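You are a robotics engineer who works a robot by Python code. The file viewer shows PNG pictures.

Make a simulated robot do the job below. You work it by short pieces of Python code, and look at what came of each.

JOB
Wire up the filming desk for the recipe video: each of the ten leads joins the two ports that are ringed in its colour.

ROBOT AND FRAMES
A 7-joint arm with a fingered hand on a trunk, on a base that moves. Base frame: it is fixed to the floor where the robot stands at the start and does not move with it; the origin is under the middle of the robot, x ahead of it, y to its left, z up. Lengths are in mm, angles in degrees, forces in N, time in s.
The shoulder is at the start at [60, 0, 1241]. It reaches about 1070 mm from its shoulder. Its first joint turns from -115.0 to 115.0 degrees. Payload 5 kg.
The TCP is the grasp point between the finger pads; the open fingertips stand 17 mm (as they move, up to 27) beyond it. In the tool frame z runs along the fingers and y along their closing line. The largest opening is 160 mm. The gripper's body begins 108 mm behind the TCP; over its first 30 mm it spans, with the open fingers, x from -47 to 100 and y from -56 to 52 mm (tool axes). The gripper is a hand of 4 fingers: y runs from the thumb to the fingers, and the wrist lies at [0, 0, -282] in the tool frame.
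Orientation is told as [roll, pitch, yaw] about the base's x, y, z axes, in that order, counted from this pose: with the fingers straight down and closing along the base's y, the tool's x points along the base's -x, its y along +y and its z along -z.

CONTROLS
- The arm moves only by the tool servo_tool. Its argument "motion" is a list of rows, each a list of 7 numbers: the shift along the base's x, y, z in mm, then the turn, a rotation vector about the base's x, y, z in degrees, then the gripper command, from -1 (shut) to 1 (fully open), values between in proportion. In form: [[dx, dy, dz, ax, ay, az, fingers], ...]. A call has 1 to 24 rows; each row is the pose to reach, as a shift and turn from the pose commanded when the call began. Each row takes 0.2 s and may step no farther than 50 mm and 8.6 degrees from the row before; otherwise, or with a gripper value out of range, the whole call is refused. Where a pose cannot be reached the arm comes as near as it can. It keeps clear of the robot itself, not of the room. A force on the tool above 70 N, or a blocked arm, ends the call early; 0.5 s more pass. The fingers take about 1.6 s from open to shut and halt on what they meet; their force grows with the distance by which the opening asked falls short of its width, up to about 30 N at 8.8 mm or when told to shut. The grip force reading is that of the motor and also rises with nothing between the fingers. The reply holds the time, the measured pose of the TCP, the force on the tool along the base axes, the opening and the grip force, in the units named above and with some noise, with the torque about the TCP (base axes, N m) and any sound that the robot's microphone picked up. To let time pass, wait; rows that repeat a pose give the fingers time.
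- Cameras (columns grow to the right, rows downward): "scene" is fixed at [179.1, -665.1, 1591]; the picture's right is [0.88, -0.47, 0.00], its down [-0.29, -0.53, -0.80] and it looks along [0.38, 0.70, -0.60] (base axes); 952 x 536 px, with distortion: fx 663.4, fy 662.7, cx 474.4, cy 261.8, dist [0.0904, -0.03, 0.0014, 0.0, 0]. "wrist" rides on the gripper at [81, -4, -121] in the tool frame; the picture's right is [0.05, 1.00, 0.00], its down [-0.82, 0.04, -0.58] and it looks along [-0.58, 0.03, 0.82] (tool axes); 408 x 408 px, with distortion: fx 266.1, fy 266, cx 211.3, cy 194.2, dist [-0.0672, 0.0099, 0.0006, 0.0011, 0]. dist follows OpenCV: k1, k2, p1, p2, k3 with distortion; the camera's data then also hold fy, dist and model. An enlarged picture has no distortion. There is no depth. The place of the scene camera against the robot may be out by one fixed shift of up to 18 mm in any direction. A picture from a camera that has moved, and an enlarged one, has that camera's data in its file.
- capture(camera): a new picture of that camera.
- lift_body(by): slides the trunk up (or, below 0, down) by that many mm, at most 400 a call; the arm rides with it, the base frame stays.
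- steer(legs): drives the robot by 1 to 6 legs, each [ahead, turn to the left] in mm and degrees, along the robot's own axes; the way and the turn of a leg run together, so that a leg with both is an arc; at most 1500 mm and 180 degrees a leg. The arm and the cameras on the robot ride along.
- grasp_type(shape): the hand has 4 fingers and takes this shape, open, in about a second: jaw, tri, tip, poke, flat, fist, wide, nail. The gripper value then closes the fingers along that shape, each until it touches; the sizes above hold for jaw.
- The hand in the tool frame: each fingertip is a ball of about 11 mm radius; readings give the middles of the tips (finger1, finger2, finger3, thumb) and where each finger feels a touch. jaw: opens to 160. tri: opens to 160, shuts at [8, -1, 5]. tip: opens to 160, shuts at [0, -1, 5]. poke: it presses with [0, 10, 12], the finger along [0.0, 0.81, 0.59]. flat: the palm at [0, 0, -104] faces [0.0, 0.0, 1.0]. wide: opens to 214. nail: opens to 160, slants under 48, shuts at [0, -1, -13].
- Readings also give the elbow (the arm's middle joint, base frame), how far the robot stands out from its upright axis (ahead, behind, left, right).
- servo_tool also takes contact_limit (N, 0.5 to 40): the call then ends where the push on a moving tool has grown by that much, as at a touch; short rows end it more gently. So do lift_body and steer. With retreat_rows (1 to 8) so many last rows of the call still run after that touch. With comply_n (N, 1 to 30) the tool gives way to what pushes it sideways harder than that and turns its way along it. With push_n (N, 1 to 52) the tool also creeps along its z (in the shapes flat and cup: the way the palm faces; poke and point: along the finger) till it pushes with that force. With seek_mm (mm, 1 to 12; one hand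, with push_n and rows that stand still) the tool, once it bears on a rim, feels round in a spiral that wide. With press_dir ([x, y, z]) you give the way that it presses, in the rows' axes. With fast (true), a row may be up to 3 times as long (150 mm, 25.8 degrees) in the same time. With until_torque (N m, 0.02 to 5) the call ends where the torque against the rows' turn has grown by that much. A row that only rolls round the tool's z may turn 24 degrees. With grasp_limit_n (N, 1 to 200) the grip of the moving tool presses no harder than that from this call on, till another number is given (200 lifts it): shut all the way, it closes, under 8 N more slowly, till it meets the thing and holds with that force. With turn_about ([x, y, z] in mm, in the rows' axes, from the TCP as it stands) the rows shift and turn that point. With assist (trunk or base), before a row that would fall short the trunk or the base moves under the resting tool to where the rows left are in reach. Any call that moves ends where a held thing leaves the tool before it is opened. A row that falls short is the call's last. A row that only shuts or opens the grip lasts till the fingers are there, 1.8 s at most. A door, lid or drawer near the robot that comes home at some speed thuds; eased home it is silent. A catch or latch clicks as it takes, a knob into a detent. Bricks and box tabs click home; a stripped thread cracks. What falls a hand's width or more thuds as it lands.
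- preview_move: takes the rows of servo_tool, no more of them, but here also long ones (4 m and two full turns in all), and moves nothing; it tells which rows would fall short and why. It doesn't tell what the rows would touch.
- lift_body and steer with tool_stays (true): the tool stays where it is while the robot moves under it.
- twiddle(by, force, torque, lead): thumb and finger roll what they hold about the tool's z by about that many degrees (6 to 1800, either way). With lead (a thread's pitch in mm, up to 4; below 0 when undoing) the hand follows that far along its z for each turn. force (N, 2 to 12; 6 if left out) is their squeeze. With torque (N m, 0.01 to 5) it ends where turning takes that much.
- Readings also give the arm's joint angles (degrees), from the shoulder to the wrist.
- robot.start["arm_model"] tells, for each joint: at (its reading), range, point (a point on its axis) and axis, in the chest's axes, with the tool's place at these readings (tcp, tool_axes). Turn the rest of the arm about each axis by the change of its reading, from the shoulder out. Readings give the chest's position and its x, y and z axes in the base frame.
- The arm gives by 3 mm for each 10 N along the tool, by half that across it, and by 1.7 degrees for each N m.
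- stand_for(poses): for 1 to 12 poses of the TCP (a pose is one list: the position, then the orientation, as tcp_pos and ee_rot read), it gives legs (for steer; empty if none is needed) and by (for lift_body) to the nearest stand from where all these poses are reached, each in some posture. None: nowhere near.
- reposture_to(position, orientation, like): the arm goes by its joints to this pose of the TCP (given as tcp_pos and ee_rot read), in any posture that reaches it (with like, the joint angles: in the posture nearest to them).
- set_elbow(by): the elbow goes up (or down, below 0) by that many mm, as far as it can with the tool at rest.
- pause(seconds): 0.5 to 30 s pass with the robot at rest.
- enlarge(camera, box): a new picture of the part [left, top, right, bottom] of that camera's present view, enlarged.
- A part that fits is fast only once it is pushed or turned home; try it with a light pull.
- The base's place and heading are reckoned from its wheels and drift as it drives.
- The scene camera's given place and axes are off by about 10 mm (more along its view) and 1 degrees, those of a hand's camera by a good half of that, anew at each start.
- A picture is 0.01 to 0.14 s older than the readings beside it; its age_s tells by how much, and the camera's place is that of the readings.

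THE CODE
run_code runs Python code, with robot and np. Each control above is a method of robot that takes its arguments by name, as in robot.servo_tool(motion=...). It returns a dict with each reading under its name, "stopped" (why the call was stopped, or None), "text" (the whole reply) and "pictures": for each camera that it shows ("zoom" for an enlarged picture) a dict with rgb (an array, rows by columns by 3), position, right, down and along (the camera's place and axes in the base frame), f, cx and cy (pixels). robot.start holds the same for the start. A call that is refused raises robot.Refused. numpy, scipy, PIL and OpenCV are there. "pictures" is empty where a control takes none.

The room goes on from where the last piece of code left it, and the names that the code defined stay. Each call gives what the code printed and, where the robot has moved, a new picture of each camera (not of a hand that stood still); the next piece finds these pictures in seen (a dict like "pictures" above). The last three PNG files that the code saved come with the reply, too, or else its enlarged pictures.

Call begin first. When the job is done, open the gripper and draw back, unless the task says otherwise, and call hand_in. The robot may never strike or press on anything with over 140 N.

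Request:
begin()

```text
The code runs in /workdir/runs/start0.
clock: 0.0
tcp_pos: [431.0, 334.3, 1183.3]
ee_rot: [0.0, 0.0, 0.0]
wrist_force: [0.3, -0.4, 0.1]
moment: [0.02, -0.01, -0.02]
grip_width: 159.9
finger_force: 0.1
shape: jaw
fingertips: [[29.5, 90.5, 6.5], [0.0, 90.0, 7.1], [-30.3, 88.9, 7.3], [0.0, -92.0, 4.0]]
joint angles: [-13.8, 15.9, 33.1, 103.1, -30.6, 75.1, -60.9]
elbow: [189.7, 52.6, 1603.3]
trunk travel left (down, up): [-850.0, 140.0]
robot x, y, heading: [0.5, -2.0, 0.0]
stands out: [494.0, 302.0, 437.0, 345.0]
chest position: [0.2, 1.4, 1241.2]
chest axes: [[1.0, 0.0, 0.0], [0.0, 1.0, -0.0002], [0.0, 0.0002, 1.0]]
at 0 s; pictures: scene, wrist
```

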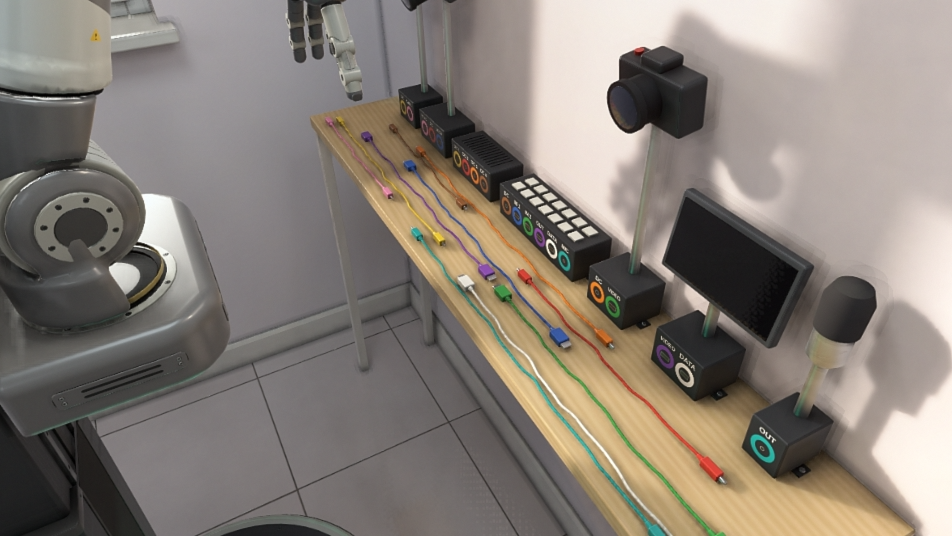

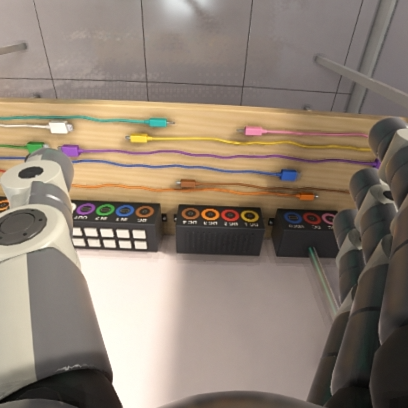

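```python
import numpy as np, cv2
from PIL import Image
s=robot.start
for k,v in s.items():
    if k!='pictures': print(k, v)
for k,p in s['pictures'].items():
    print(k,{a:b for a,b in p.items() if a!='rgb'})
import time
r=robot.enlarge(camera='scene',box=[300,70,540,230])
Image.fromarray(r['pictures']['zoom']['rgb']).save('a.png')
print({a:b for a,b in r['pictures']['zoom'].items() if a!='rgb'}, r['pictures']['zoom']['rgb'].shape)
r=robot.enlarge(camera='scene',box=[400,160,700,380])
Image.fromarray(r['pictures']['zoom']['rgb']).save('b.png')
r=robot.enlarge(camera='scene',box=[560,300,900,536])
Image.fromarray(r['pictures']['zoom']['rgb']).save('c.png')
```

```text
stopped None
text clock: 0.0
tcp_pos: [431.0, 334.3, 1183.3]
ee_rot: [0.0, 0.0, 0.0]
wrist_force: [0.3, -0.4, 0.1]
moment: [0.02, -0.01, -0.02]
grip_width: 159.9
finger_force: 0.1
shape: jaw
fingertips: [[29.5, 90.5, 6.5], [0.0, 90.0, 7.1], [-30.3, 88.9, 7.3], [0.0, -92.0, 4.0]]
joint angles: [-13.8, 15.9, 33.1, 103.1, -30.6, 75.1, -60.9]
elbow: [189.7, 52.6, 1603.3]
trunk travel left (down, up): [-850.0, 140.0]
robot x, y, heading: [0.5, -2.0, 0.0]
stands out: [494.0, 302.0, 437.0, 345.0]
chest position: [0.2, 1.4, 1241.2]
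chest axes: [[1.0, 0.0, 0.0], [0.0, 1.0, -0.0002], [0.0, 0.0002, 1.0]]
clock 0.0
tcp_pos [431.0, 334.3, 1183.3]
ee_rot [0.0, 0.0, 0.0]
wrist_force [0.3, -0.4, 0.1]
moment [0.02, -0.01, -0.02]
grip_width 159.9
finger_force 0.1
shape jaw
fingertips [[29.5, 90.5, 6.5], [0.0, 90.0, 7.1], [-30.3, 88.9, 7.3], [0.0, -92.0, 4.0]]
joint angles [-13.8, 15.9, 33.1, 103.1, -30.6, 75.1, -60.9]
elbow [189.7, 52.6, 1603.3]
trunk travel left (down, up) [-850.0, 140.0]
robot x, y, heading [0.5, -2.0, 0.0]
stands out [494.0, 302.0, 437.0, 345.0]
chest position [0.2, 1.4, 1241.2]
chest axes [[1.0, 0.0, 0.0], [0.0, 1.0, -0.0002], [0.0, 0.0002, 1.0]]
arm_model {'at': [-13.8, 15.91, 33.14, 103.12, -30.62, 75.13, -60.85], 'range': [[-112.0, 112.0], [-18.0, 155.0], [-147.0, 147.0], [2.0, 147.0], [-164.0, 164.0], [-164.0, 164.0], [-172.0, 172.0]], 'point': [[60.0, -0.2, -99.9], [60.0, -0.2, 0.1], [90.8, 7.4, 111.7], [188.7, 53.6, 363.1], [277.0, 149.3, 342.5], [430.5, 333.6, 224.4], [430.5, 333.7, 154.4]], 'axis': [[0.0, 0.0002, -1.0], [-0.2385, 0.9711, 0.0001], [0.2661, 0.0652, 0.9617], [-0.7103, 0.6877, 0.1499], [0.5742, 0.6894, -0.4417], [-0.4217, 0.7568, -0.4994], [0.0002, 0.0011, -1.0]], 'slides': [False, False, False, False, False, False, False], 'tcp': [430.6, 333.9, -57.3], 'tool_axes': [[-1.0, 0.0, -0.0002], [0.0, 1.0, 0.0011], [0.0002, 0.0011, -1.0]]}
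scene {'position': array([ 179.1, -665.1, 1591. ]), 'right': array([ 0.881 , -0.4731,  0.    ]), 'down': array([-0.2852, -0.5312, -0.7978]), 'along': array([ 0.3774,  0.7029, -0.6029]), 'f': 663.4, 'cx': 474.4, 'cy': 261.8, 'fy': 662.7, 'dist': array([ 0.0904, -0.03  ,  0.0014,  0.    ,  0.    ]), 'model': 'radial', 'age_s': 0.082}
wrist {'position': array([ 348.8,  329.7, 1303.1]), 'right': array([-0.0525,  0.9987,  0.0012]), 'down': array([0.815 , 0.0421, 0.5779]), 'along': array([ 0.5771,  0.0313, -0.8161]), 'f': 266.1, 'cx': 211.3, 'cy': 194.2, 'fy': 266.0, 'dist': array([-0.0672,  0.0099,  0.0006,  0.0011,  0.    ]), 'model': 'radial', 'age_s': 0.094}
{'position': array([ 179.1, -665.1, 1591. ]), 'right': array([ 0.881 , -0.4731,  0.    ]), 'down': array([-0.2852, -0.5312, -0.7978]), 'along': array([ 0.3774,  0.7029, -0.6029]), 'f': 2238.0, 'cx': 657.7, 'cy': 643.5, 'age_s': 0.082} (537, 952, 3)
at 0 s; pictures: a.png, b.png, c.png
```

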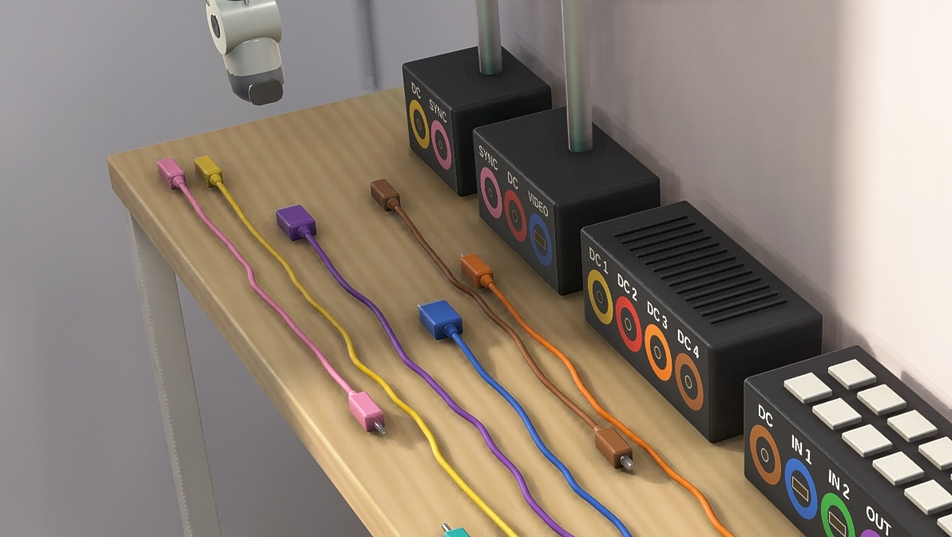

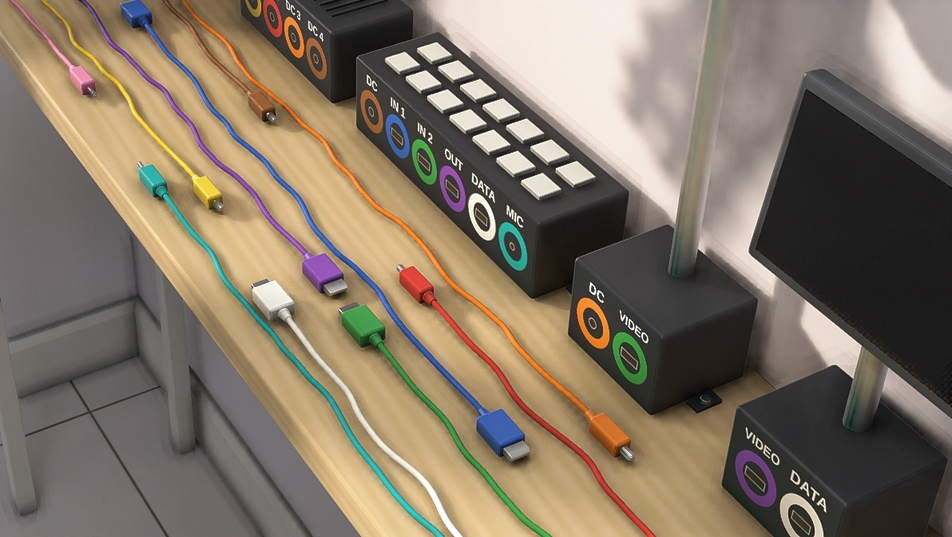

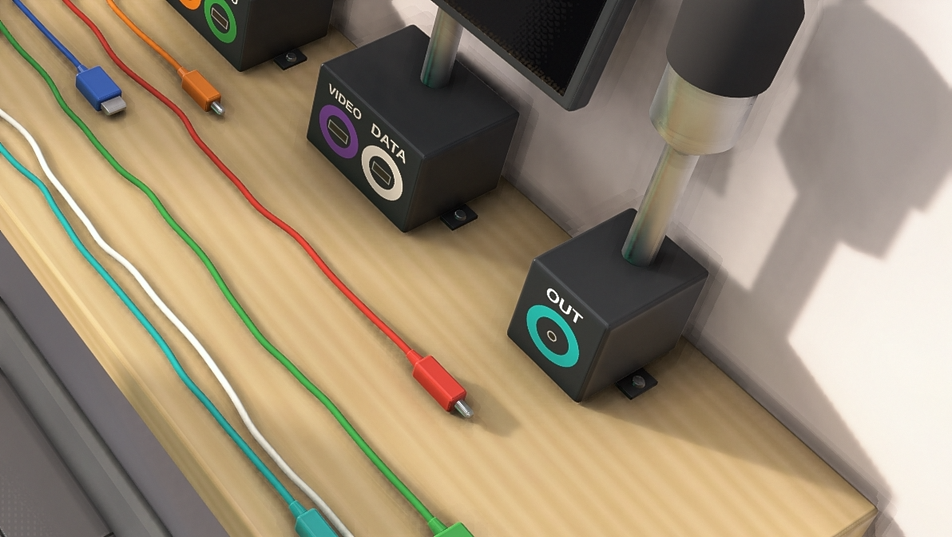

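```python
from scipy.spatial.transform import Rotation as Rot
np.set_printoptions(precision=1,suppress=True,linewidth=160)
def ray(p,u,v):
    fy=p.get('fy',p['f'])
    if 'dist' in p:
        K=np.array([[p['f'],0,p['cx']],[0,fy,p['cy']],[0,0,1]])
        xy=cv2.undistortPoints(np.array([[[u,v]]],float),K,np.array(p['dist'],float))[0,0]
    else: xy=[(u-p['cx'])/p['f'],(v-p['cy'])/fy]
    d=xy[0]*np.array(p['right'])+xy[1]*np.array(p['down'])+np.array(p['along'])
    return np.array(p['position'],float),d/np.linalg.norm(d)
def tri(rays):
    A=np.zeros((3,3));b=np.zeros(3)
    for o,d in rays:
        M=np.eye(3)-np.outer(d,d);A+=M;b+=M@o
    X=np.linalg.solve(A,b)
    return X,[np.linalg.norm(np.cross(X-o,d)) for o,d in rays]
def onplane(p,u,v,val,ax=2):
    o,d=ray(p,u,v);return o+d*(val-o[ax])/d[ax]
S=s['pictures']['scene'];W=s['pictures']['wrist']
for n,a,b in [('pink',(388,192),(254,131)),('teal',(417,233),(158,123)),('yellow',(439,238),(138,138)),('blue',(409,165),(289,175)),('brown',(463,203),(187,184)),('orange',(421,152),(308,195)),('white',(465,283),(60,128)),('DC1',(458,158),(251,216)),('DCsw',(507,205),(145,211))]:
    print(n,tri([ray(S,*a),ray(W,*b)]))
```

```text
pink (array([533.8, 404. , 907. ]), [np.float64(27.85017485867212), np.float64(27.850174858671966)])
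teal (array([527.8, 250.6, 904.7]), [np.float64(26.671135802941023), np.float64(26.671135802940917)])
yellow (array([555.5, 215.9, 904.3]), [np.float64(26.87804646603837), np.float64(26.878046466038416)])
blue (array([615.5, 483. , 902.9]), [np.float64(27.87551755168192), np.float64(27.87551755168176)])
brown (array([647.2, 297.8, 900.3]), [np.float64(28.312605541335536), np.float64(28.3126055413357)])
orange (array([667.3, 536.9, 892.2]), [np.float64(29.416043016725812), np.float64(29.416043016725485)])
white (array([541.9,  86.4, 900.6]), [np.float64(24.652605658178494), np.float64(24.652605658178672)])
DC1 (array([704.3, 425.9, 918.7]), [np.float64(28.78503136890575), np.float64(28.78503136890565)])
DCsw (array([699.7, 218.8, 921.5]), [np.float64(28.34564411016519), np.float64(28.345644110164955)])
at 0 s; pictures: none, as the robot has not moved
```

```python
import pickle,os
R0=np.diag([-1.,1,-1])
def Rof(rpy): return Rot.from_euler('xyz',rpy,degrees=True).as_matrix()@R0
def rpyof(R): return Rot.from_matrix(R@R0.T).as_euler('xyz',degrees=True)
class St: pass
st=St(); st.p=np.array(s['tcp_pos']); st.R=Rof(s['ee_rot']); st.g=1.0; st.last=s
def brief(r):
    print('t',r['clock'],'tcp',r['tcp_pos'],'rot',r['ee_rot'],'F',r['wrist_force'],'M',r.get('moment'),'w',r['grip_width'],'gf',r['finger_force'],'stop',r['stopped'])
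def rows_to(p,R,g,step=40,astep=7,g0=None):
    dp=np.array(p,float)-st.p; rv=Rot.from_matrix(R@st.R.T).as_rotvec(degrees=True)
    n=max(1,int(np.ceil(max(np.linalg.norm(dp)/step,np.linalg.norm(rv)/astep))))
    return [list(dp*(i/n))+list(rv*(i/n))+[g] for i in range(1,n+1)]
r=robot.grasp_type(shape='tip'); print(r['text'])
r=robot.servo_tool(motion=[[0,0,0,0,0,0,-0.6]]*3); print(r['text']); print(r.keys())
r=robot.enlarge(camera='scene',box=[240,0,420,120]); Image.fromarray(r['pictures']['zoom']['rgb']).save('a.png'); print(r.keys())
r=robot.enlarge(camera='wrist',box=[0,0,408,408]); Image.fromarray(r['pictures']['zoom']['rgb']).save('b.png'); print(r['pictures']['zoom']['rgb'].shape,{a:b for a,b in r['pictures']['zoom'].items() if a!='rgb'})
```

```text
clock: 0.9
tcp_pos: [431.1, 334.3, 1183.3]
ee_rot: [0.1, 0.0, 0.0]
wrist_force: [0.4, 0.2, 0.8]
moment: [-0.02, 0.01, -0.01]
grip_width: 159.9
finger_force: 0.1
shape: tip
fingertips: [[30.4, 124.3, -14.0], [0.0, 90.0, 7.1], [-30.3, 124.1, -14.6], [-0.1, -93.1, 4.1]]
joint angles: [-13.8, 15.9, 33.1, 103.1, -30.6, 75.1, -60.9]
elbow: [189.7, 52.6, 1603.3]
trunk travel left (down, up): [-850.0, 140.0]
robot x, y, heading: [0.5, -2.0, 0.0]
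stands out: [494.0, 302.0, 473.0, 345.0]
chest position: [0.3, 1.4, 1241.2]
chest axes: [[1.0, 0.0, 0.0], [0.0, 1.0, -0.0002], [0.0, 0.0002, 1.0]]
clock: 4.4
tcp_pos: [431.1, 334.3, 1183.3]
ee_rot: [0.0, 0.0, 0.0]
wrist_force: [-1.2, 0.6, 0.8]
mean force: [0.02, -0.01, 0.02]
moment: [0.01, 0.0, 0.0]
grip_width: 32.4
finger_force: 0.0
shape: tip
fingertips: [[29.6, 123.2, -13.0], [0.4, 25.6, 6.2], [-31.0, 122.9, -13.8], [0.7, -28.0, 4.7]]
joint angles: [-13.8, 15.9, 33.1, 103.1, -30.6, 75.1, -60.9]
elbow: [189.7, 52.6, 1603.3]
joints allow a turn about the tool's z of: [240.0, -130.0]
trunk travel left (down, up): [-850.0, 140.0]
robot x, y, heading: [0.5, -2.0, 0.0]
stands out: [494.0, 302.0, 472.0, 345.0]
chest position: [0.3, 1.4, 1241.2]
chest axes: [[1.0, 0.0, 0.0], [0.0, 1.0, -0.0002], [0.0, 0.0002, 1.0]]
dict_keys(['stopped', 'text', 'clock', 'tcp_pos', 'ee_rot', 'wrist_force', 'mean force', 'moment', 'grip_width', 'finger_force', 'shape', 'fingertips', 'joint angles', 'elbow', "joints allow a turn about the tool's z of", 'trunk travel left (down, up)', 'robot x, y, heading', 'stands out', 'chest position', 'chest axes', 'pictures'])
dict_keys(['stopped', 'text', '4.52 times; it has an f, cx and cy of its own', 'pictures'])
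(408, 408, 3) {'position': array([ 348.9,  329.7, 1303.1]), 'right': array([-0.1,  1. ,  0. ]), 'down': array([0.8, 0. , 0.6]), 'along': array([ 0.6,  0. , -0.8]), 'f': 245.3, 'cx': 212.5, 'cy': 193.9, 'age_s': 0.105}
at 4 s; pictures: scene, wrist, a.png, b.png
```

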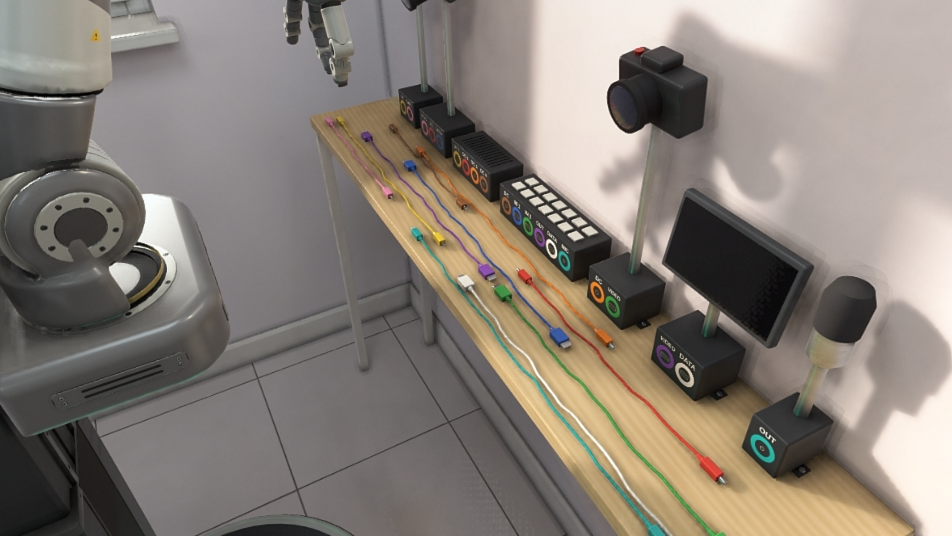

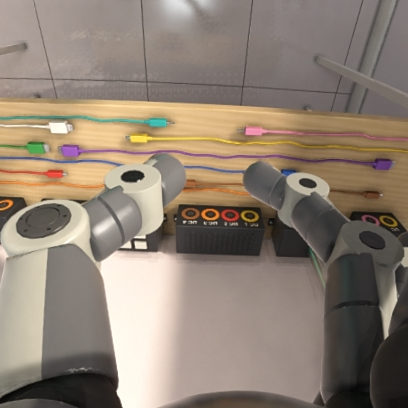

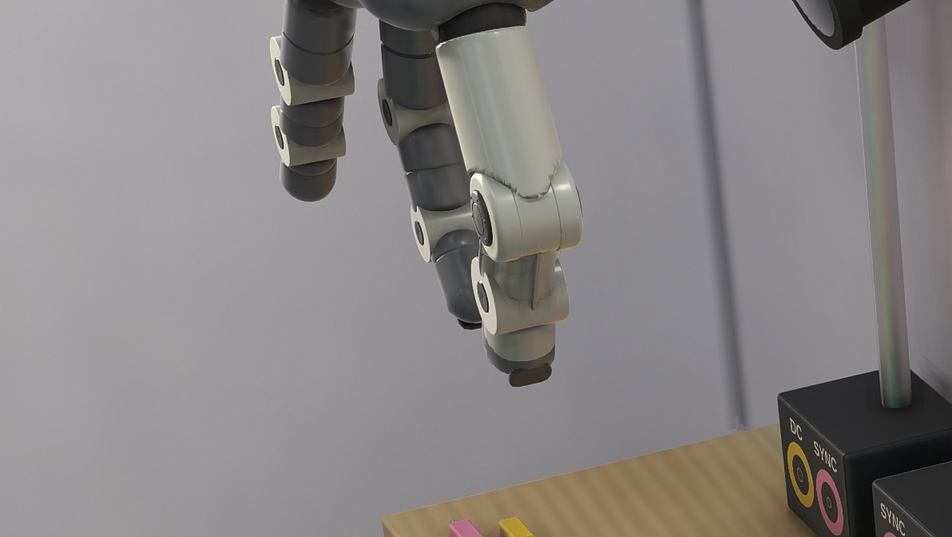

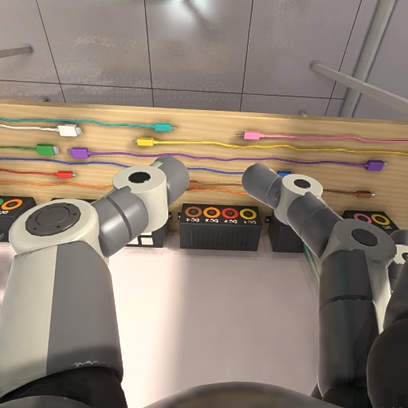

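```python
def save(a,n): Image.fromarray(np.ascontiguousarray(a)).save(n)
def zoom(cam,box):
    return robot.enlarge(camera=cam,box=[int(b) for b in box])['pictures']['zoom']
t0=time.time()
r=robot.grasp_type(shape='nail'); print(r['fingertips'],time.time()-t0)
for g in [-0.4,-0.6,-0.7,-0.8,-0.9,-1]:
    r=robot.servo_tool(motion=[[0,0,0,0,0,0,g]]*3); print(g,r['grip_width'],r['fingertips'][1],r['fingertips'][3],r['finger_force'],time.time()-t0)
    if g==-0.8:
        z=zoom('scene',[270,10,390,110]); save(z['rgb'],'a.png')
        z=zoom('wrist',[140,110,290,260]); save(cv2.resize(z['rgb'],None,fx=2,fy=2),'b.png')
        print({a:b for a,b in z.items() if a!='rgb'})
z=zoom('wrist',[140,110,290,260]); save(cv2.resize(z['rgb'],None,fx=2,fy=2),'c.png');print(time.time()-t0)
```

```text
[[29.2, 124.9, -14.6], [-0.3, 89.6, 6.9], [-29.9, 125.7, -14.5], [0.6, -87.4, 5.9]] 0.6786470413208008
-0.4 48.2 [0.3, 34.3, -12.0] [-0.3, -36.1, -13.8] 0.0 3.2354352474212646
-0.6 30.8 [0.3, 25.4, -12.5] [-0.3, -28.4, -14.5] 0.1 4.3581390380859375
-0.7 21.2 [0.2, 22.5, -11.2] [0.5, -24.6, -14.3] 0.1 5.088361740112305
-0.8 16.0 [-0.1, 18.6, -12.1] [0.2, -21.0, -13.5] 0.0 6.2806901931762695
{'position': array([ 348.9,  329.7, 1303.1]), 'right': array([-0.1,  1. ,  0. ]), 'down': array([0.8, 0. , 0.6]), 'along': array([ 0.6,  0. , -0.8]), 'f': 714.7, 'cx': 194.0, 'cy': 229.2, 'age_s': 0.074}
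-0.9 7.5 [0.2, 14.6, -12.2] [-0.7, -16.5, -13.9] 0.1 10.32959270477295
-1 0.0 [0.0, 6.2, -13.0] [0.4, -9.3, -14.5] 30.0 11.239264488220215
12.303155183792114
at 15 s; pictures: scene, wrist, a.png, b.png, c.png
```

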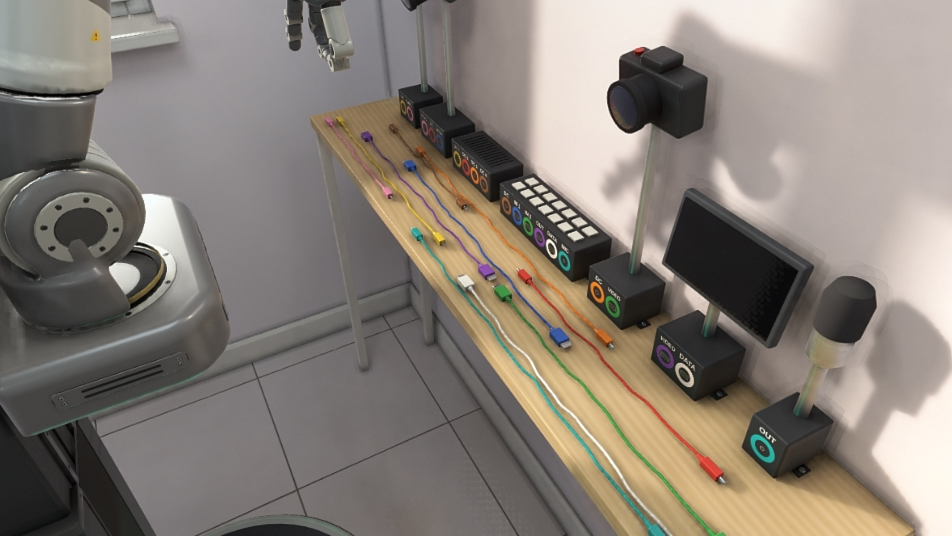

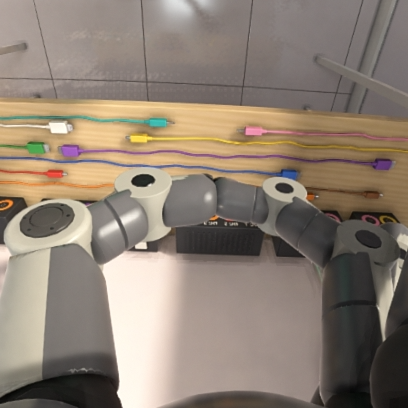

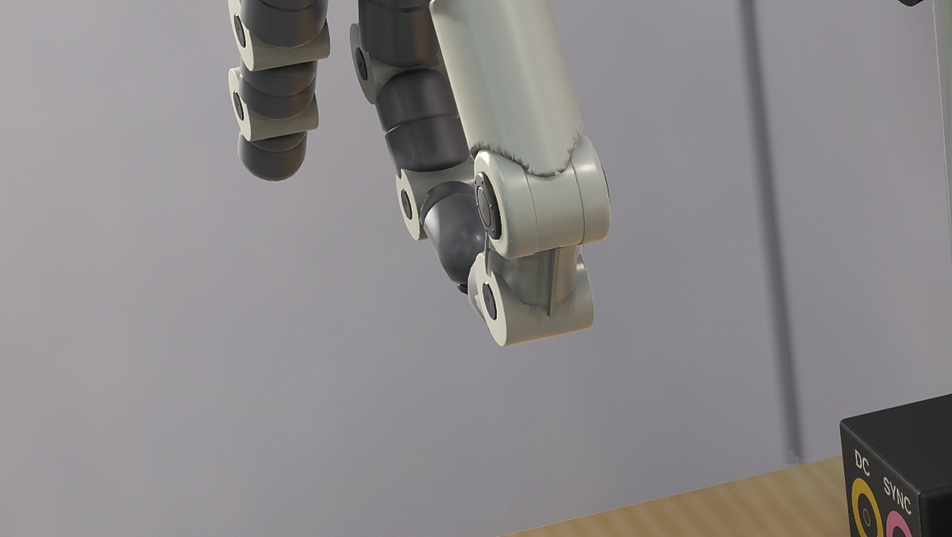

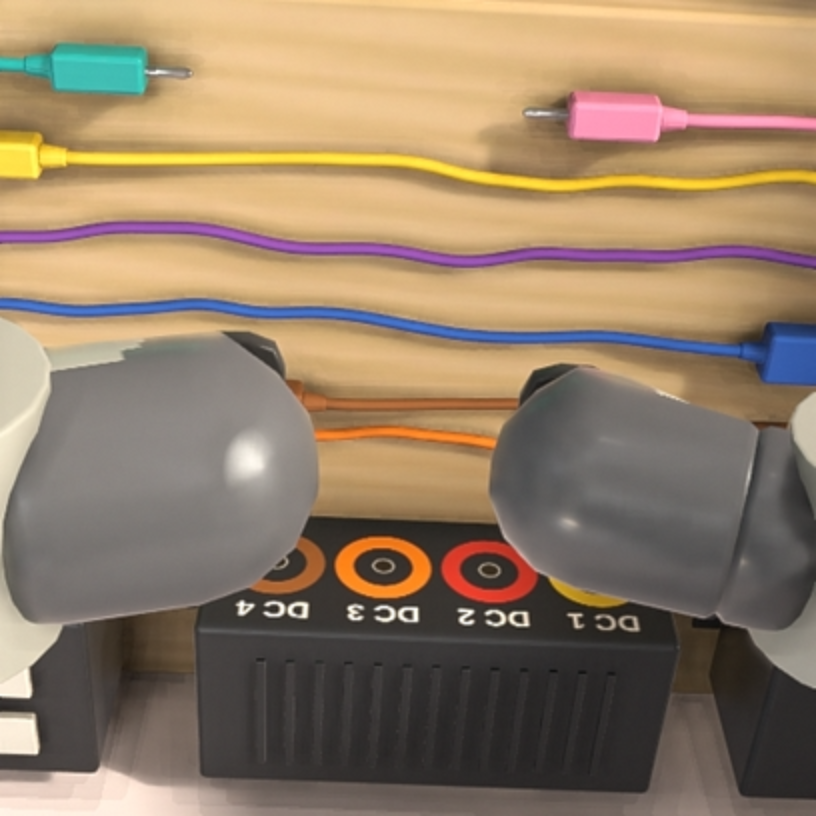

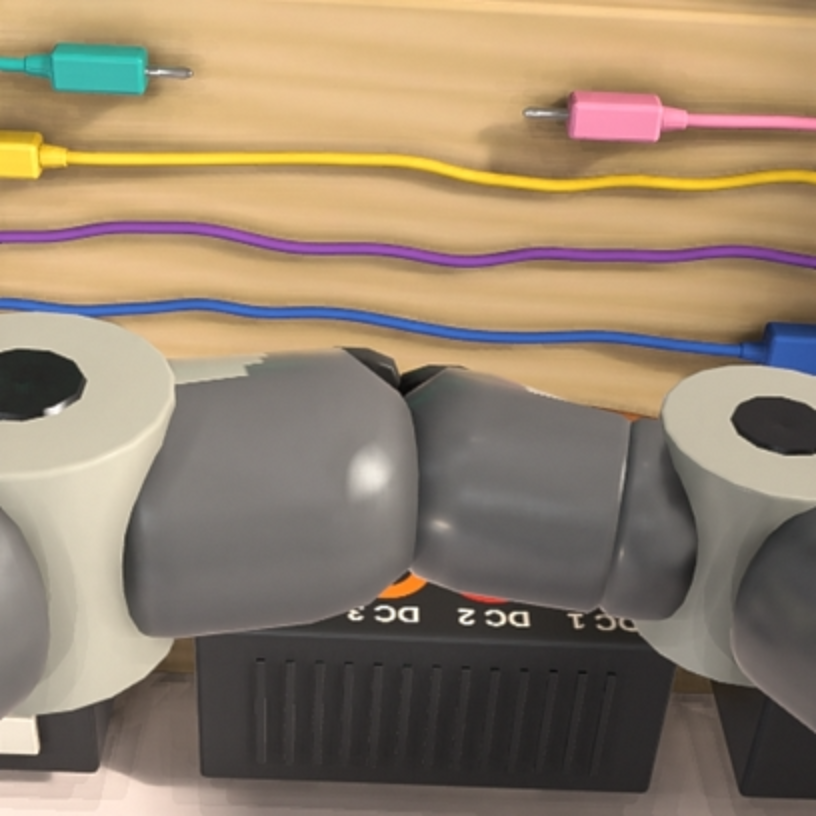

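```python
LOG=[]
def servo(rows,**kw):
    r=robot.servo_tool(motion=[[float(x) for x in row] for row in rows],**kw); st.last=r
    return r
def go(p=None,rpy=None,g=None,R=None,step=40,astep=7,hold=0,verbose=False,**kw):
    p=st.p.copy() if p is None else np.array(p,float)
    if R is None: R=st.R.copy() if rpy is None else Rof(rpy)
    g=st.g if g is None else g
    while True:
        rows=rows_to(p,R,g,step,astep)
        full=len(rows)<=24-hold
        if full: rows=rows+[rows[-1]]*hold
        else: rows=rows[:20]
        r=servo(rows,**kw); st.g=g
        if r['stopped']:
            st.p=np.array(r['tcp_pos']); st.R=Rof(r['ee_rot']); print('STOPPED',r['stopped']); brief(r); return r
        st.p=st.p+np.array(rows[-1][:3]); st.R=Rot.from_rotvec(rows[-1][3:6],degrees=True).as_matrix()@st.R
        if full: break
    e=np.array(r['tcp_pos'])-st.p; ea=np.linalg.norm(Rot.from_matrix(Rof(r['ee_rot'])@st.R.T).as_rotvec(degrees=True))
    if verbose or np.linalg.norm(e)>2.5 or ea>1: print('err',e,round(ea,2)); brief(r)
    if np.linalg.norm(e)>6: print(r['text'])
    return r
def mosaic(cam='wrist',n=3,box=None,F=None):
    W_,H_=(408,408) if cam=='wrist' else (952,536)
    box=box or [0,0,W_,H_]
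    xs=np.linspace(box[0],box[2],n+1); ys=np.linspace(box[1],box[3],n+1)
    tiles=[]
    for i in range(n):
        for j in range(n):
            b=[max(0,xs[j]-3),max(0,ys[i]-3),min(W_,xs[j+1]+3),min(H_,ys[i+1]+3)]
            tiles.append(zoom(cam,b))
    F=F or float(np.median([t['f'] for t in tiles]))
    x0=min(-t['cx']/t['f'] for t in tiles); x1=max((t['rgb'].shape[1]-1-t['cx'])/t['f'] for t in tiles)
    y0=min(-t['cy']/t['f'] for t in tiles); y1=max((t['rgb'].shape[0]-1-t['cy'])/t['f'] for t in tiles)
    cx=-x0*F; cy=-y0*F; w=int((x1-x0)*F); h=int((y1-y0)*F)
    acc=np.zeros((h,w,3),np.float32); ws=np.zeros((h,w),np.float32)
    for t in tiles:
        k=F/t['f']; M=np.array([[k,0,cx-k*t['cx']],[0,k,cy-k*t['cy']]])
        hh,ww=t['rgb'].shape[:2]
        wt=np.minimum.outer(np.minimum(np.arange(hh),np.arange(hh)[::-1]),np.minimum(np.arange(ww),np.arange(ww)[::-1])).astype(np.float32).clip(0,10)+0.01
        wi=cv2.warpAffine(wt,M,(w,h),flags=cv2.INTER_LINEAR)
        acc+=cv2.warpAffine(t['rgb'].astype(np.float32),M,(w,h),flags=cv2.INTER_CUBIC,borderMode=cv2.BORDER_REPLICATE)*wi[...,None]; ws+=wi
    out={k:np.mean([t[k] for t in tiles],0) for k in ['position','right','down','along']}
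    out.update(f=F,cx=cx,cy=cy,rgb=(acc/np.maximum(ws,1e-6)[...,None]).clip(0,255).astype(np.uint8),tcp=np.array(st.last['tcp_pos']),rot=np.array(st.last['ee_rot']),cp=st.p.copy(),cR=st.R.copy(),ja=st.last['joint angles'])
    return out
r=robot.servo_tool(motion=[[0,0,0,0,0,0,1]]); st.g=1
r=robot.grasp_type(shape='wide')
r=go([420,420,1200],[0,-45,15],verbose=True)
t0=time.time(); m=mosaic(n=2); print(time.time()-t0, m['rgb'].shape); save(m['rgb'][::-1,::-1],'a.png')
print(r['joint angles'],r['elbow'])
```

```text
err [-0.7 -0.2  1.4] 0.28
t 18.9 tcp [419.3, 419.8, 1201.4] rot [-0.2, -44.8, 15.0] F [-0.8, 0.5, -0.3] M [0.02, 0.04, 0.0] w 214.0 gf 0.1 stop None
2.8241591453552246 (806, 803, 3)
[-33.6, 6.9, 33.7, 124.1, -80.9, 47.2, 0.4] [115.1, 64.0, 1618.6]
at 19 s; pictures: scene, wrist, a.png
```

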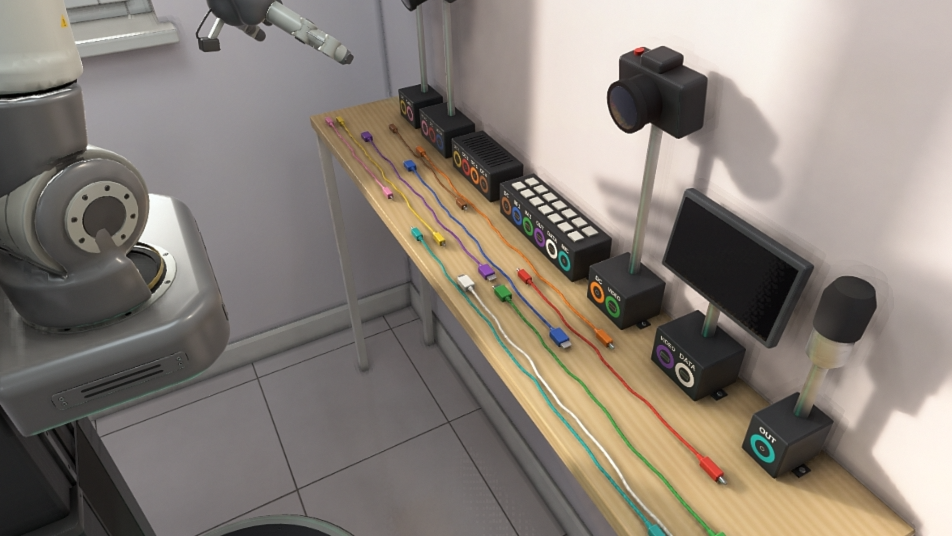

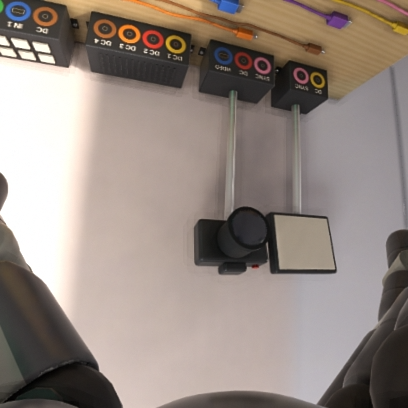

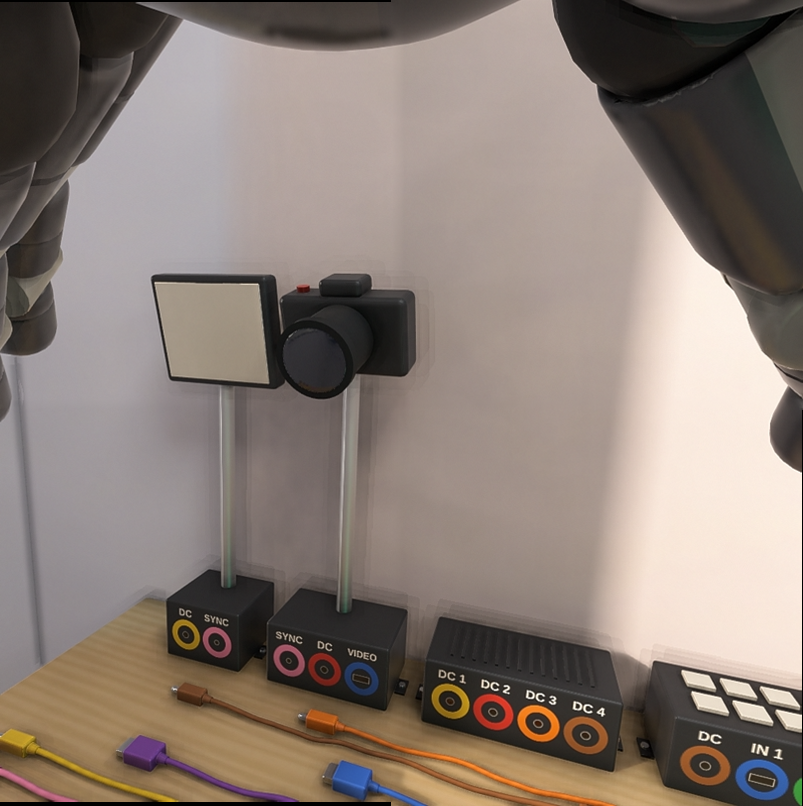

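```python
V={}
def prev(p,rpy=None,R=None):
    R=Rof(rpy) if R is None else R
    dp=np.array(p,float)-st.p; rv=Rot.from_matrix(R@st.R.T).as_rotvec(degrees=True)
    return robot.preview_move(motion=[[float(x) for x in list(dp)+list(rv)+[st.g]]])
for p in [[500,600,1050],[500,-400,1050],[650,750,920],[650,-400,920]]:
    print(p,prev(p,[0,-10,0])['text'])
r=go([500,560,1050],[0,0,0],verbose=True); V['s560']=mosaic(n=3); save(V['s560']['rgb'][::-1,::-1],'a.png')
r=go([500,300,1050],[0,0,0],verbose=True); V['s300']=mosaic(n=3); save(V['s300']['rgb'][::-1,::-1],'b.png')
r=go([500,80,1050],[0,0,0],verbose=True); V['s80']=mosaic(n=3); save(V['s80']['rgb'][::-1,::-1],'c.png')
print(r['joint angles'],r['elbow'])
```

```text
[500, 600, 1050] every row is in reach
fingertips at the last pose, as now bent (base frame): [[468.0, 718.0, 1056.0], [497.0, 718.0, 1062.0], [527.0, 718.0, 1066.0], [497.0, 481.0, 1066.0]]
[500, -400, 1050] would fall short: row 1 (row 1: joint 4 at its end (1 is at the shoulder); short by 555.0 mm and 25.0 degrees; another posture of the arm reaches the last pose; with assist the robot looks for a place from which the rows are in reach)
fingertips at the last pose, as now bent (base frame): [[468.0, -282.0, 1056.0], [497.0, -282.0, 1062.0], [527.0, -282.0, 1066.0], [497.0, -519.0, 1066.0]]
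[650, 750, 920] would fall short: row 1 (row 1: the arm is stretched; short by 130.0 mm and 10.0 degrees; no clear posture reaches the last pose from here; with assist the robot looks for a place from which the rows are in reach)
fingertips at the last pose, as now bent (base frame): [[618.0, 868.0, 926.0], [647.0, 868.0, 932.0], [677.0, 868.0, 936.0], [647.0, 631.0, 936.0]]
[650, -400, 920] every row is in reach
fingertips at the last pose, as now bent (base frame): [[618.0, -282.0, 926.0], [647.0, -282.0, 932.0], [677.0, -282.0, 936.0], [647.0, -519.0, 936.0]]
err [-1.8 -1.4 -1.1] 0.1
t 20.9 tcp [498.2, 558.6, 1048.9] rot [0.0, 0.1, 0.0] F [-0.6, 0.8, -0.4] M [-0.02, 0.0, 0.0] w 214.0 gf 0.1 stop None
err [-0.4  1.7 -0.3] 0.25
t 22.8 tcp [499.6, 301.7, 1049.7] rot [0.2, -0.1, 0.1] F [0.1, 0.0, 0.6] M [-0.01, 0.01, 0.03] w 214.0 gf 0.0 stop None
err [-2.3 -0.7 -0.4] 0.25
t 24.4 tcp [497.7, 79.3, 1049.6] rot [0.2, -0.1, 0.1] F [0.1, -0.2, 0.4] M [-0.01, -0.02, 0.01] w 214.0 gf 0.0 stop None
[27.3, 22.5, 42.7, 120.9, -35.2, 51.4, -74.5] [227.5, -54.4, 1587.7]
at 24 s; pictures: scene, wrist, a.png, b.png, c.png
```

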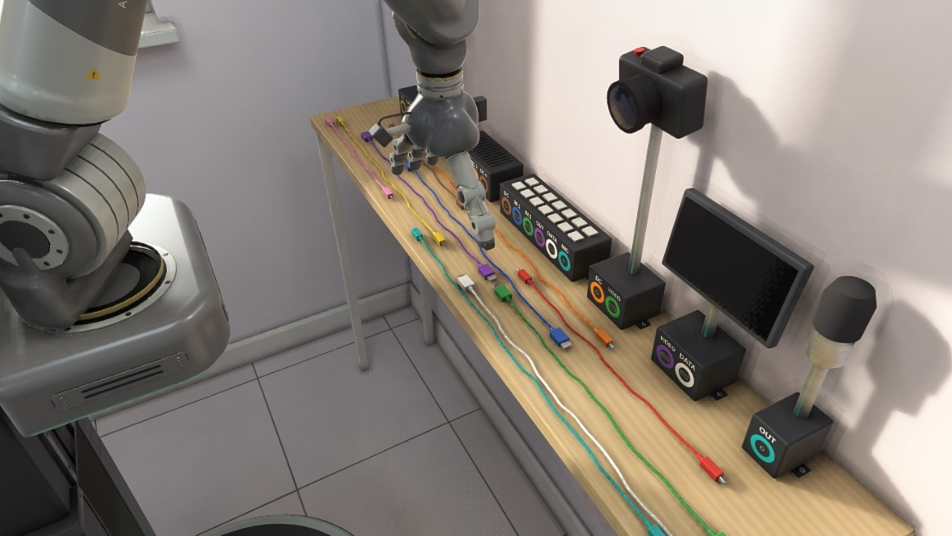

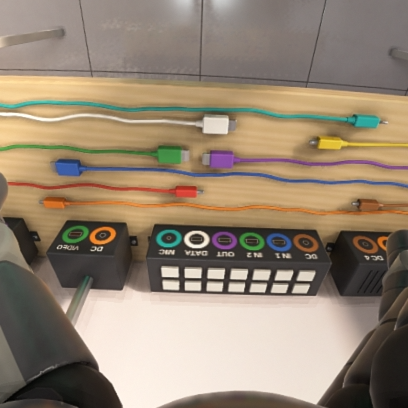

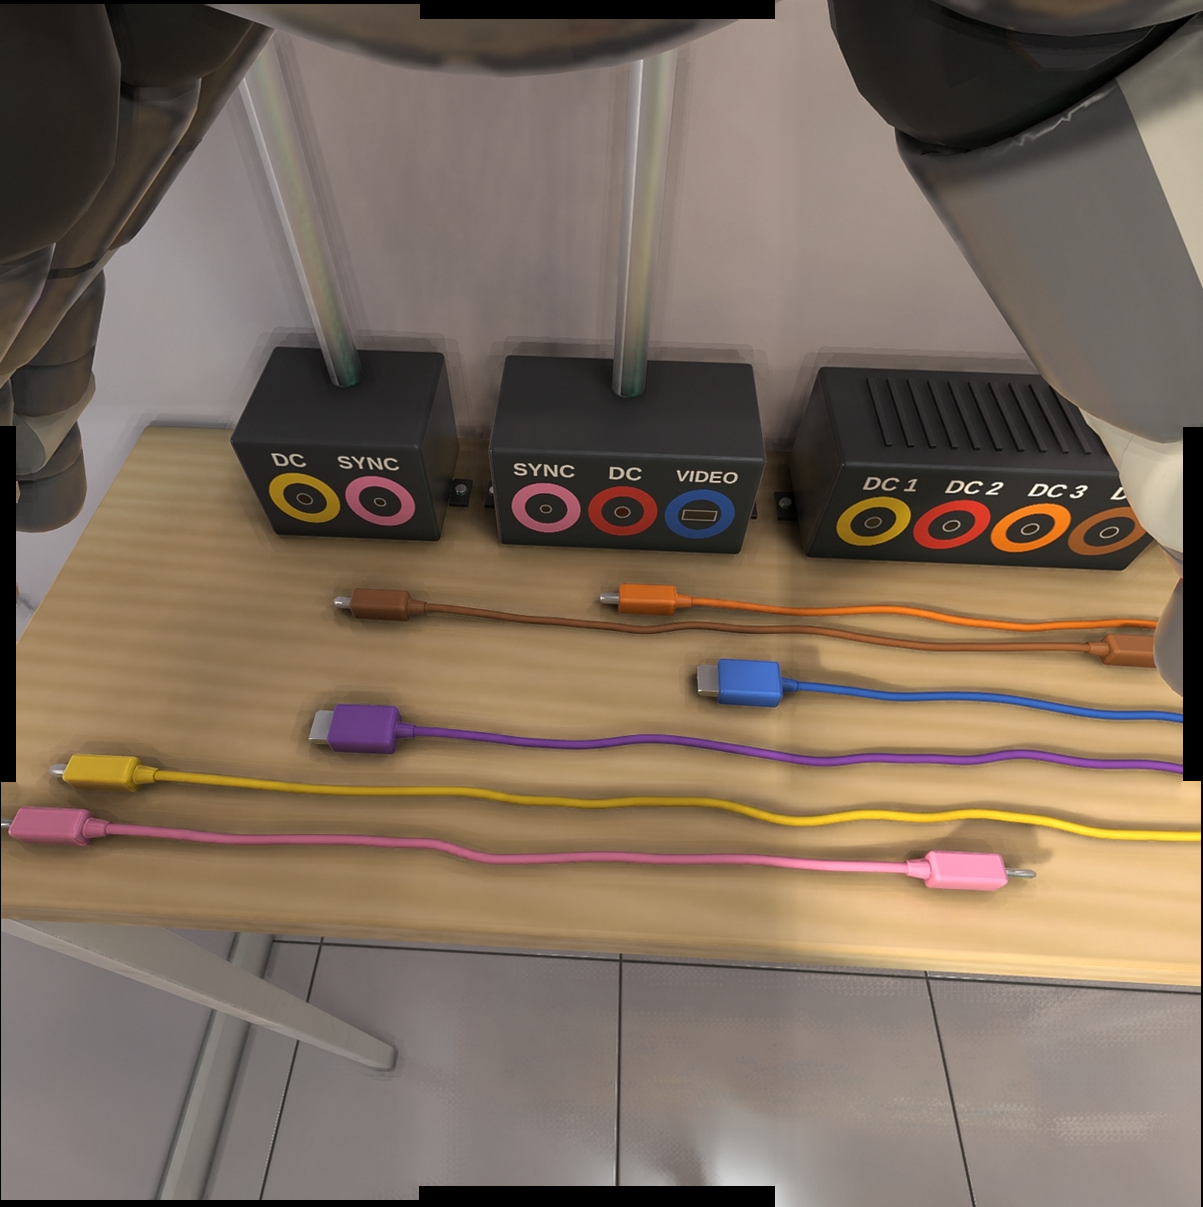

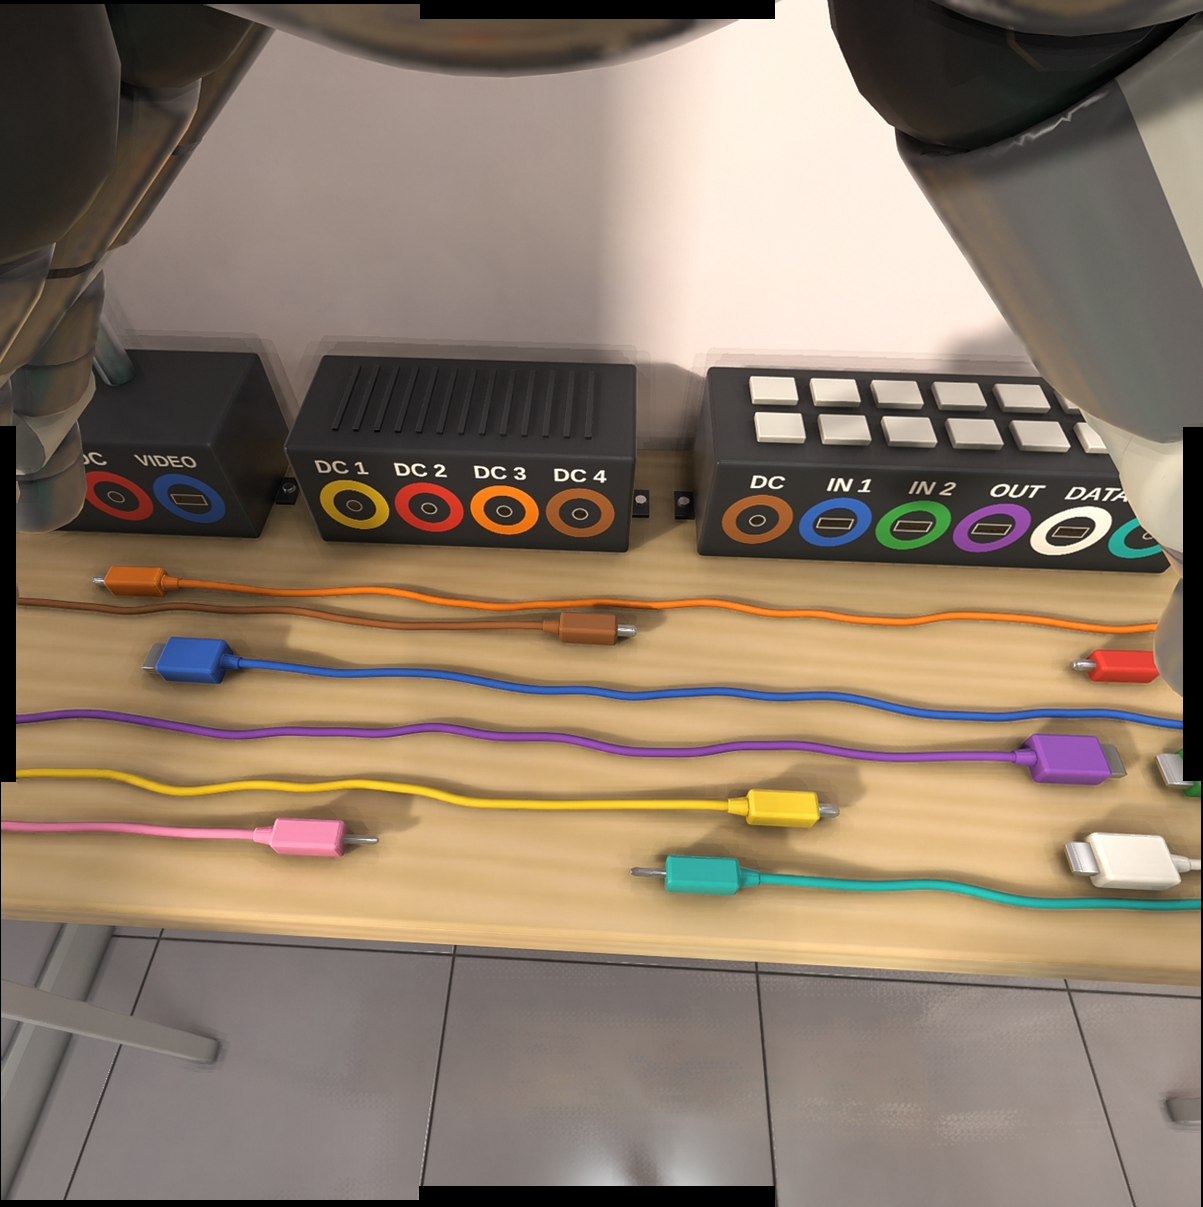

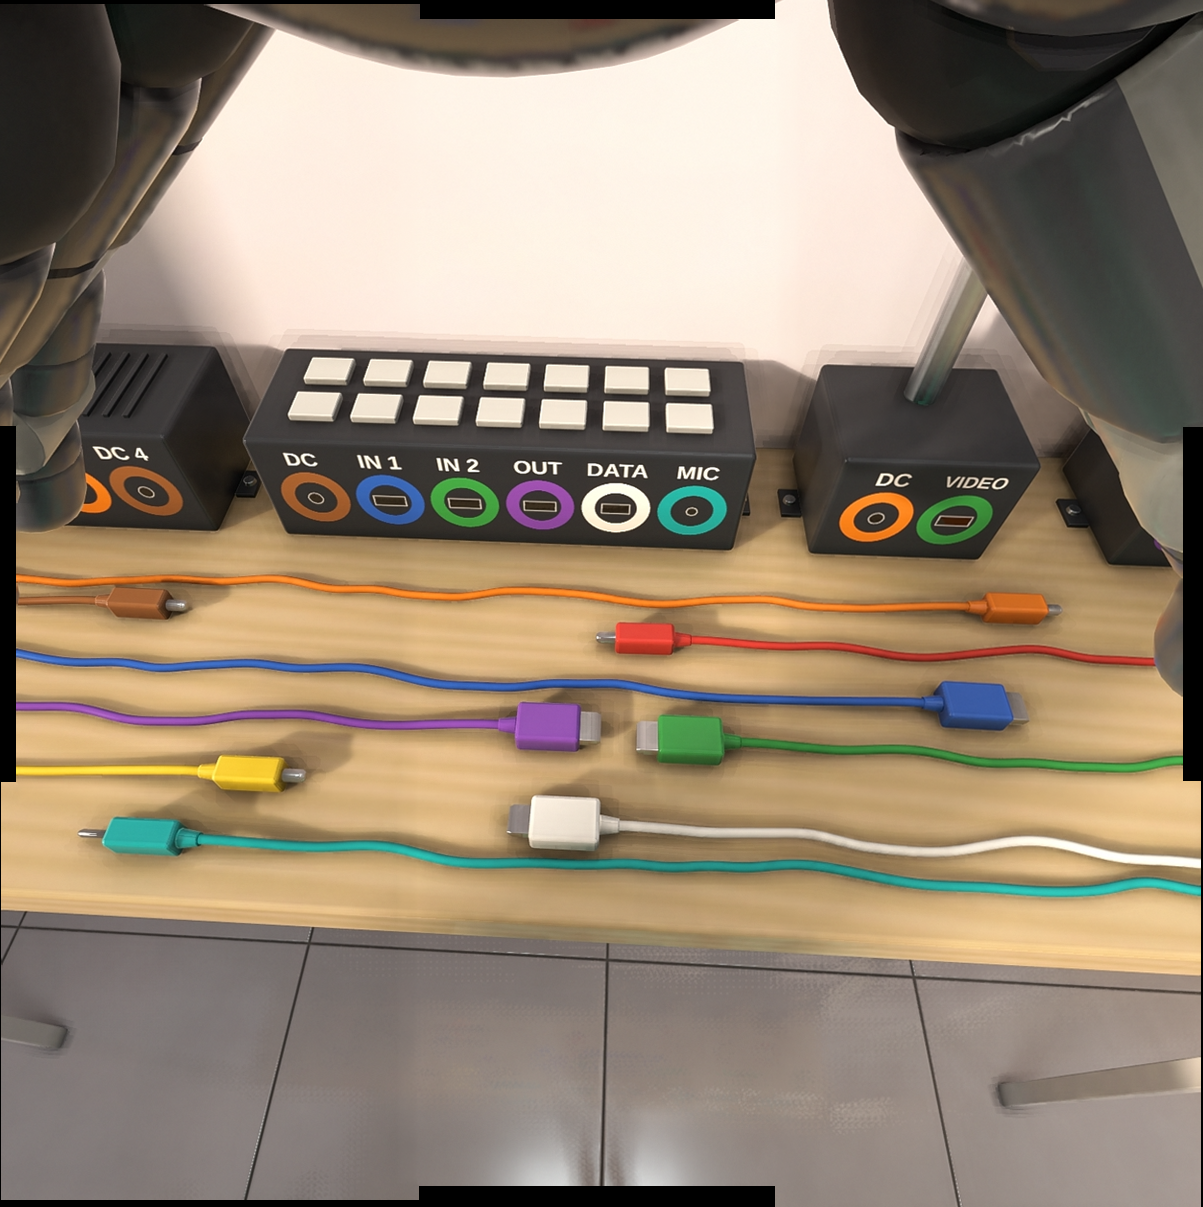

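```python
def settle(t=0.5):
    r=robot.pause(seconds=t); st.last=r; return r
r=settle(); brief(r); print(st.p)
r=go([500,-150,1050],[0,0,0],verbose=True); brief(settle()); V['s-150']=mosaic(n=3); save(V['s-150']['rgb'][::-1,::-1],'a.png')
r=go([500,-380,1050],[0,0,0],verbose=True); brief(settle()); V['s-380']=mosaic(n=3); save(V['s-380']['rgb'][::-1,::-1],'b.png')
print(r['joint angles'],r['elbow'])
```

```text
t 24.9 tcp [497.7, 79.8, 1049.5] rot [-0.2, 0.0, -0.1] F [0.3, -1.0, 0.5] M [-0.01, -0.01, 0.03] w 214.0 gf 0.1 stop None
[ 500.   80. 1050.]
err [-2.  -0.5  1.3] 0.14
t 26.6 tcp [498.0, -150.5, 1051.3] rot [-0.1, 0.0, -0.1] F [0.3, 0.8, 0.1] M [0.01, -0.02, 0.0] w 214.0 gf 0.1 stop None
t 27.1 tcp [498.0, -150.6, 1051.3] rot [-0.2, 0.0, -0.1] F [0.7, 0.1, 0.4] M [-0.03, -0.01, 0.01] w 214.0 gf 0.0 stop None
err [ 0.1 -1.6  2.4] 0.1
t 28.9 tcp [500.1, -381.6, 1052.4] rot [-0.1, 0.0, 0.0] F [-0.6, -0.2, 0.6] M [0.0, 0.02, 0.0] w 214.0 gf 0.1 stop None
t 29.4 tcp [500.0, -381.4, 1052.3] rot [-0.2, 0.0, -0.1] F [0.0, -0.2, 0.0] M [0.0, 0.02, 0.0] w 214.0 gf 0.1 stop None
[63.5, 37.2, 30.9, 94.0, -39.8, 64.5, -132.4] [195.9, -226.8, 1532.0]
at 29 s; pictures: scene, wrist, a.png, b.png
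```

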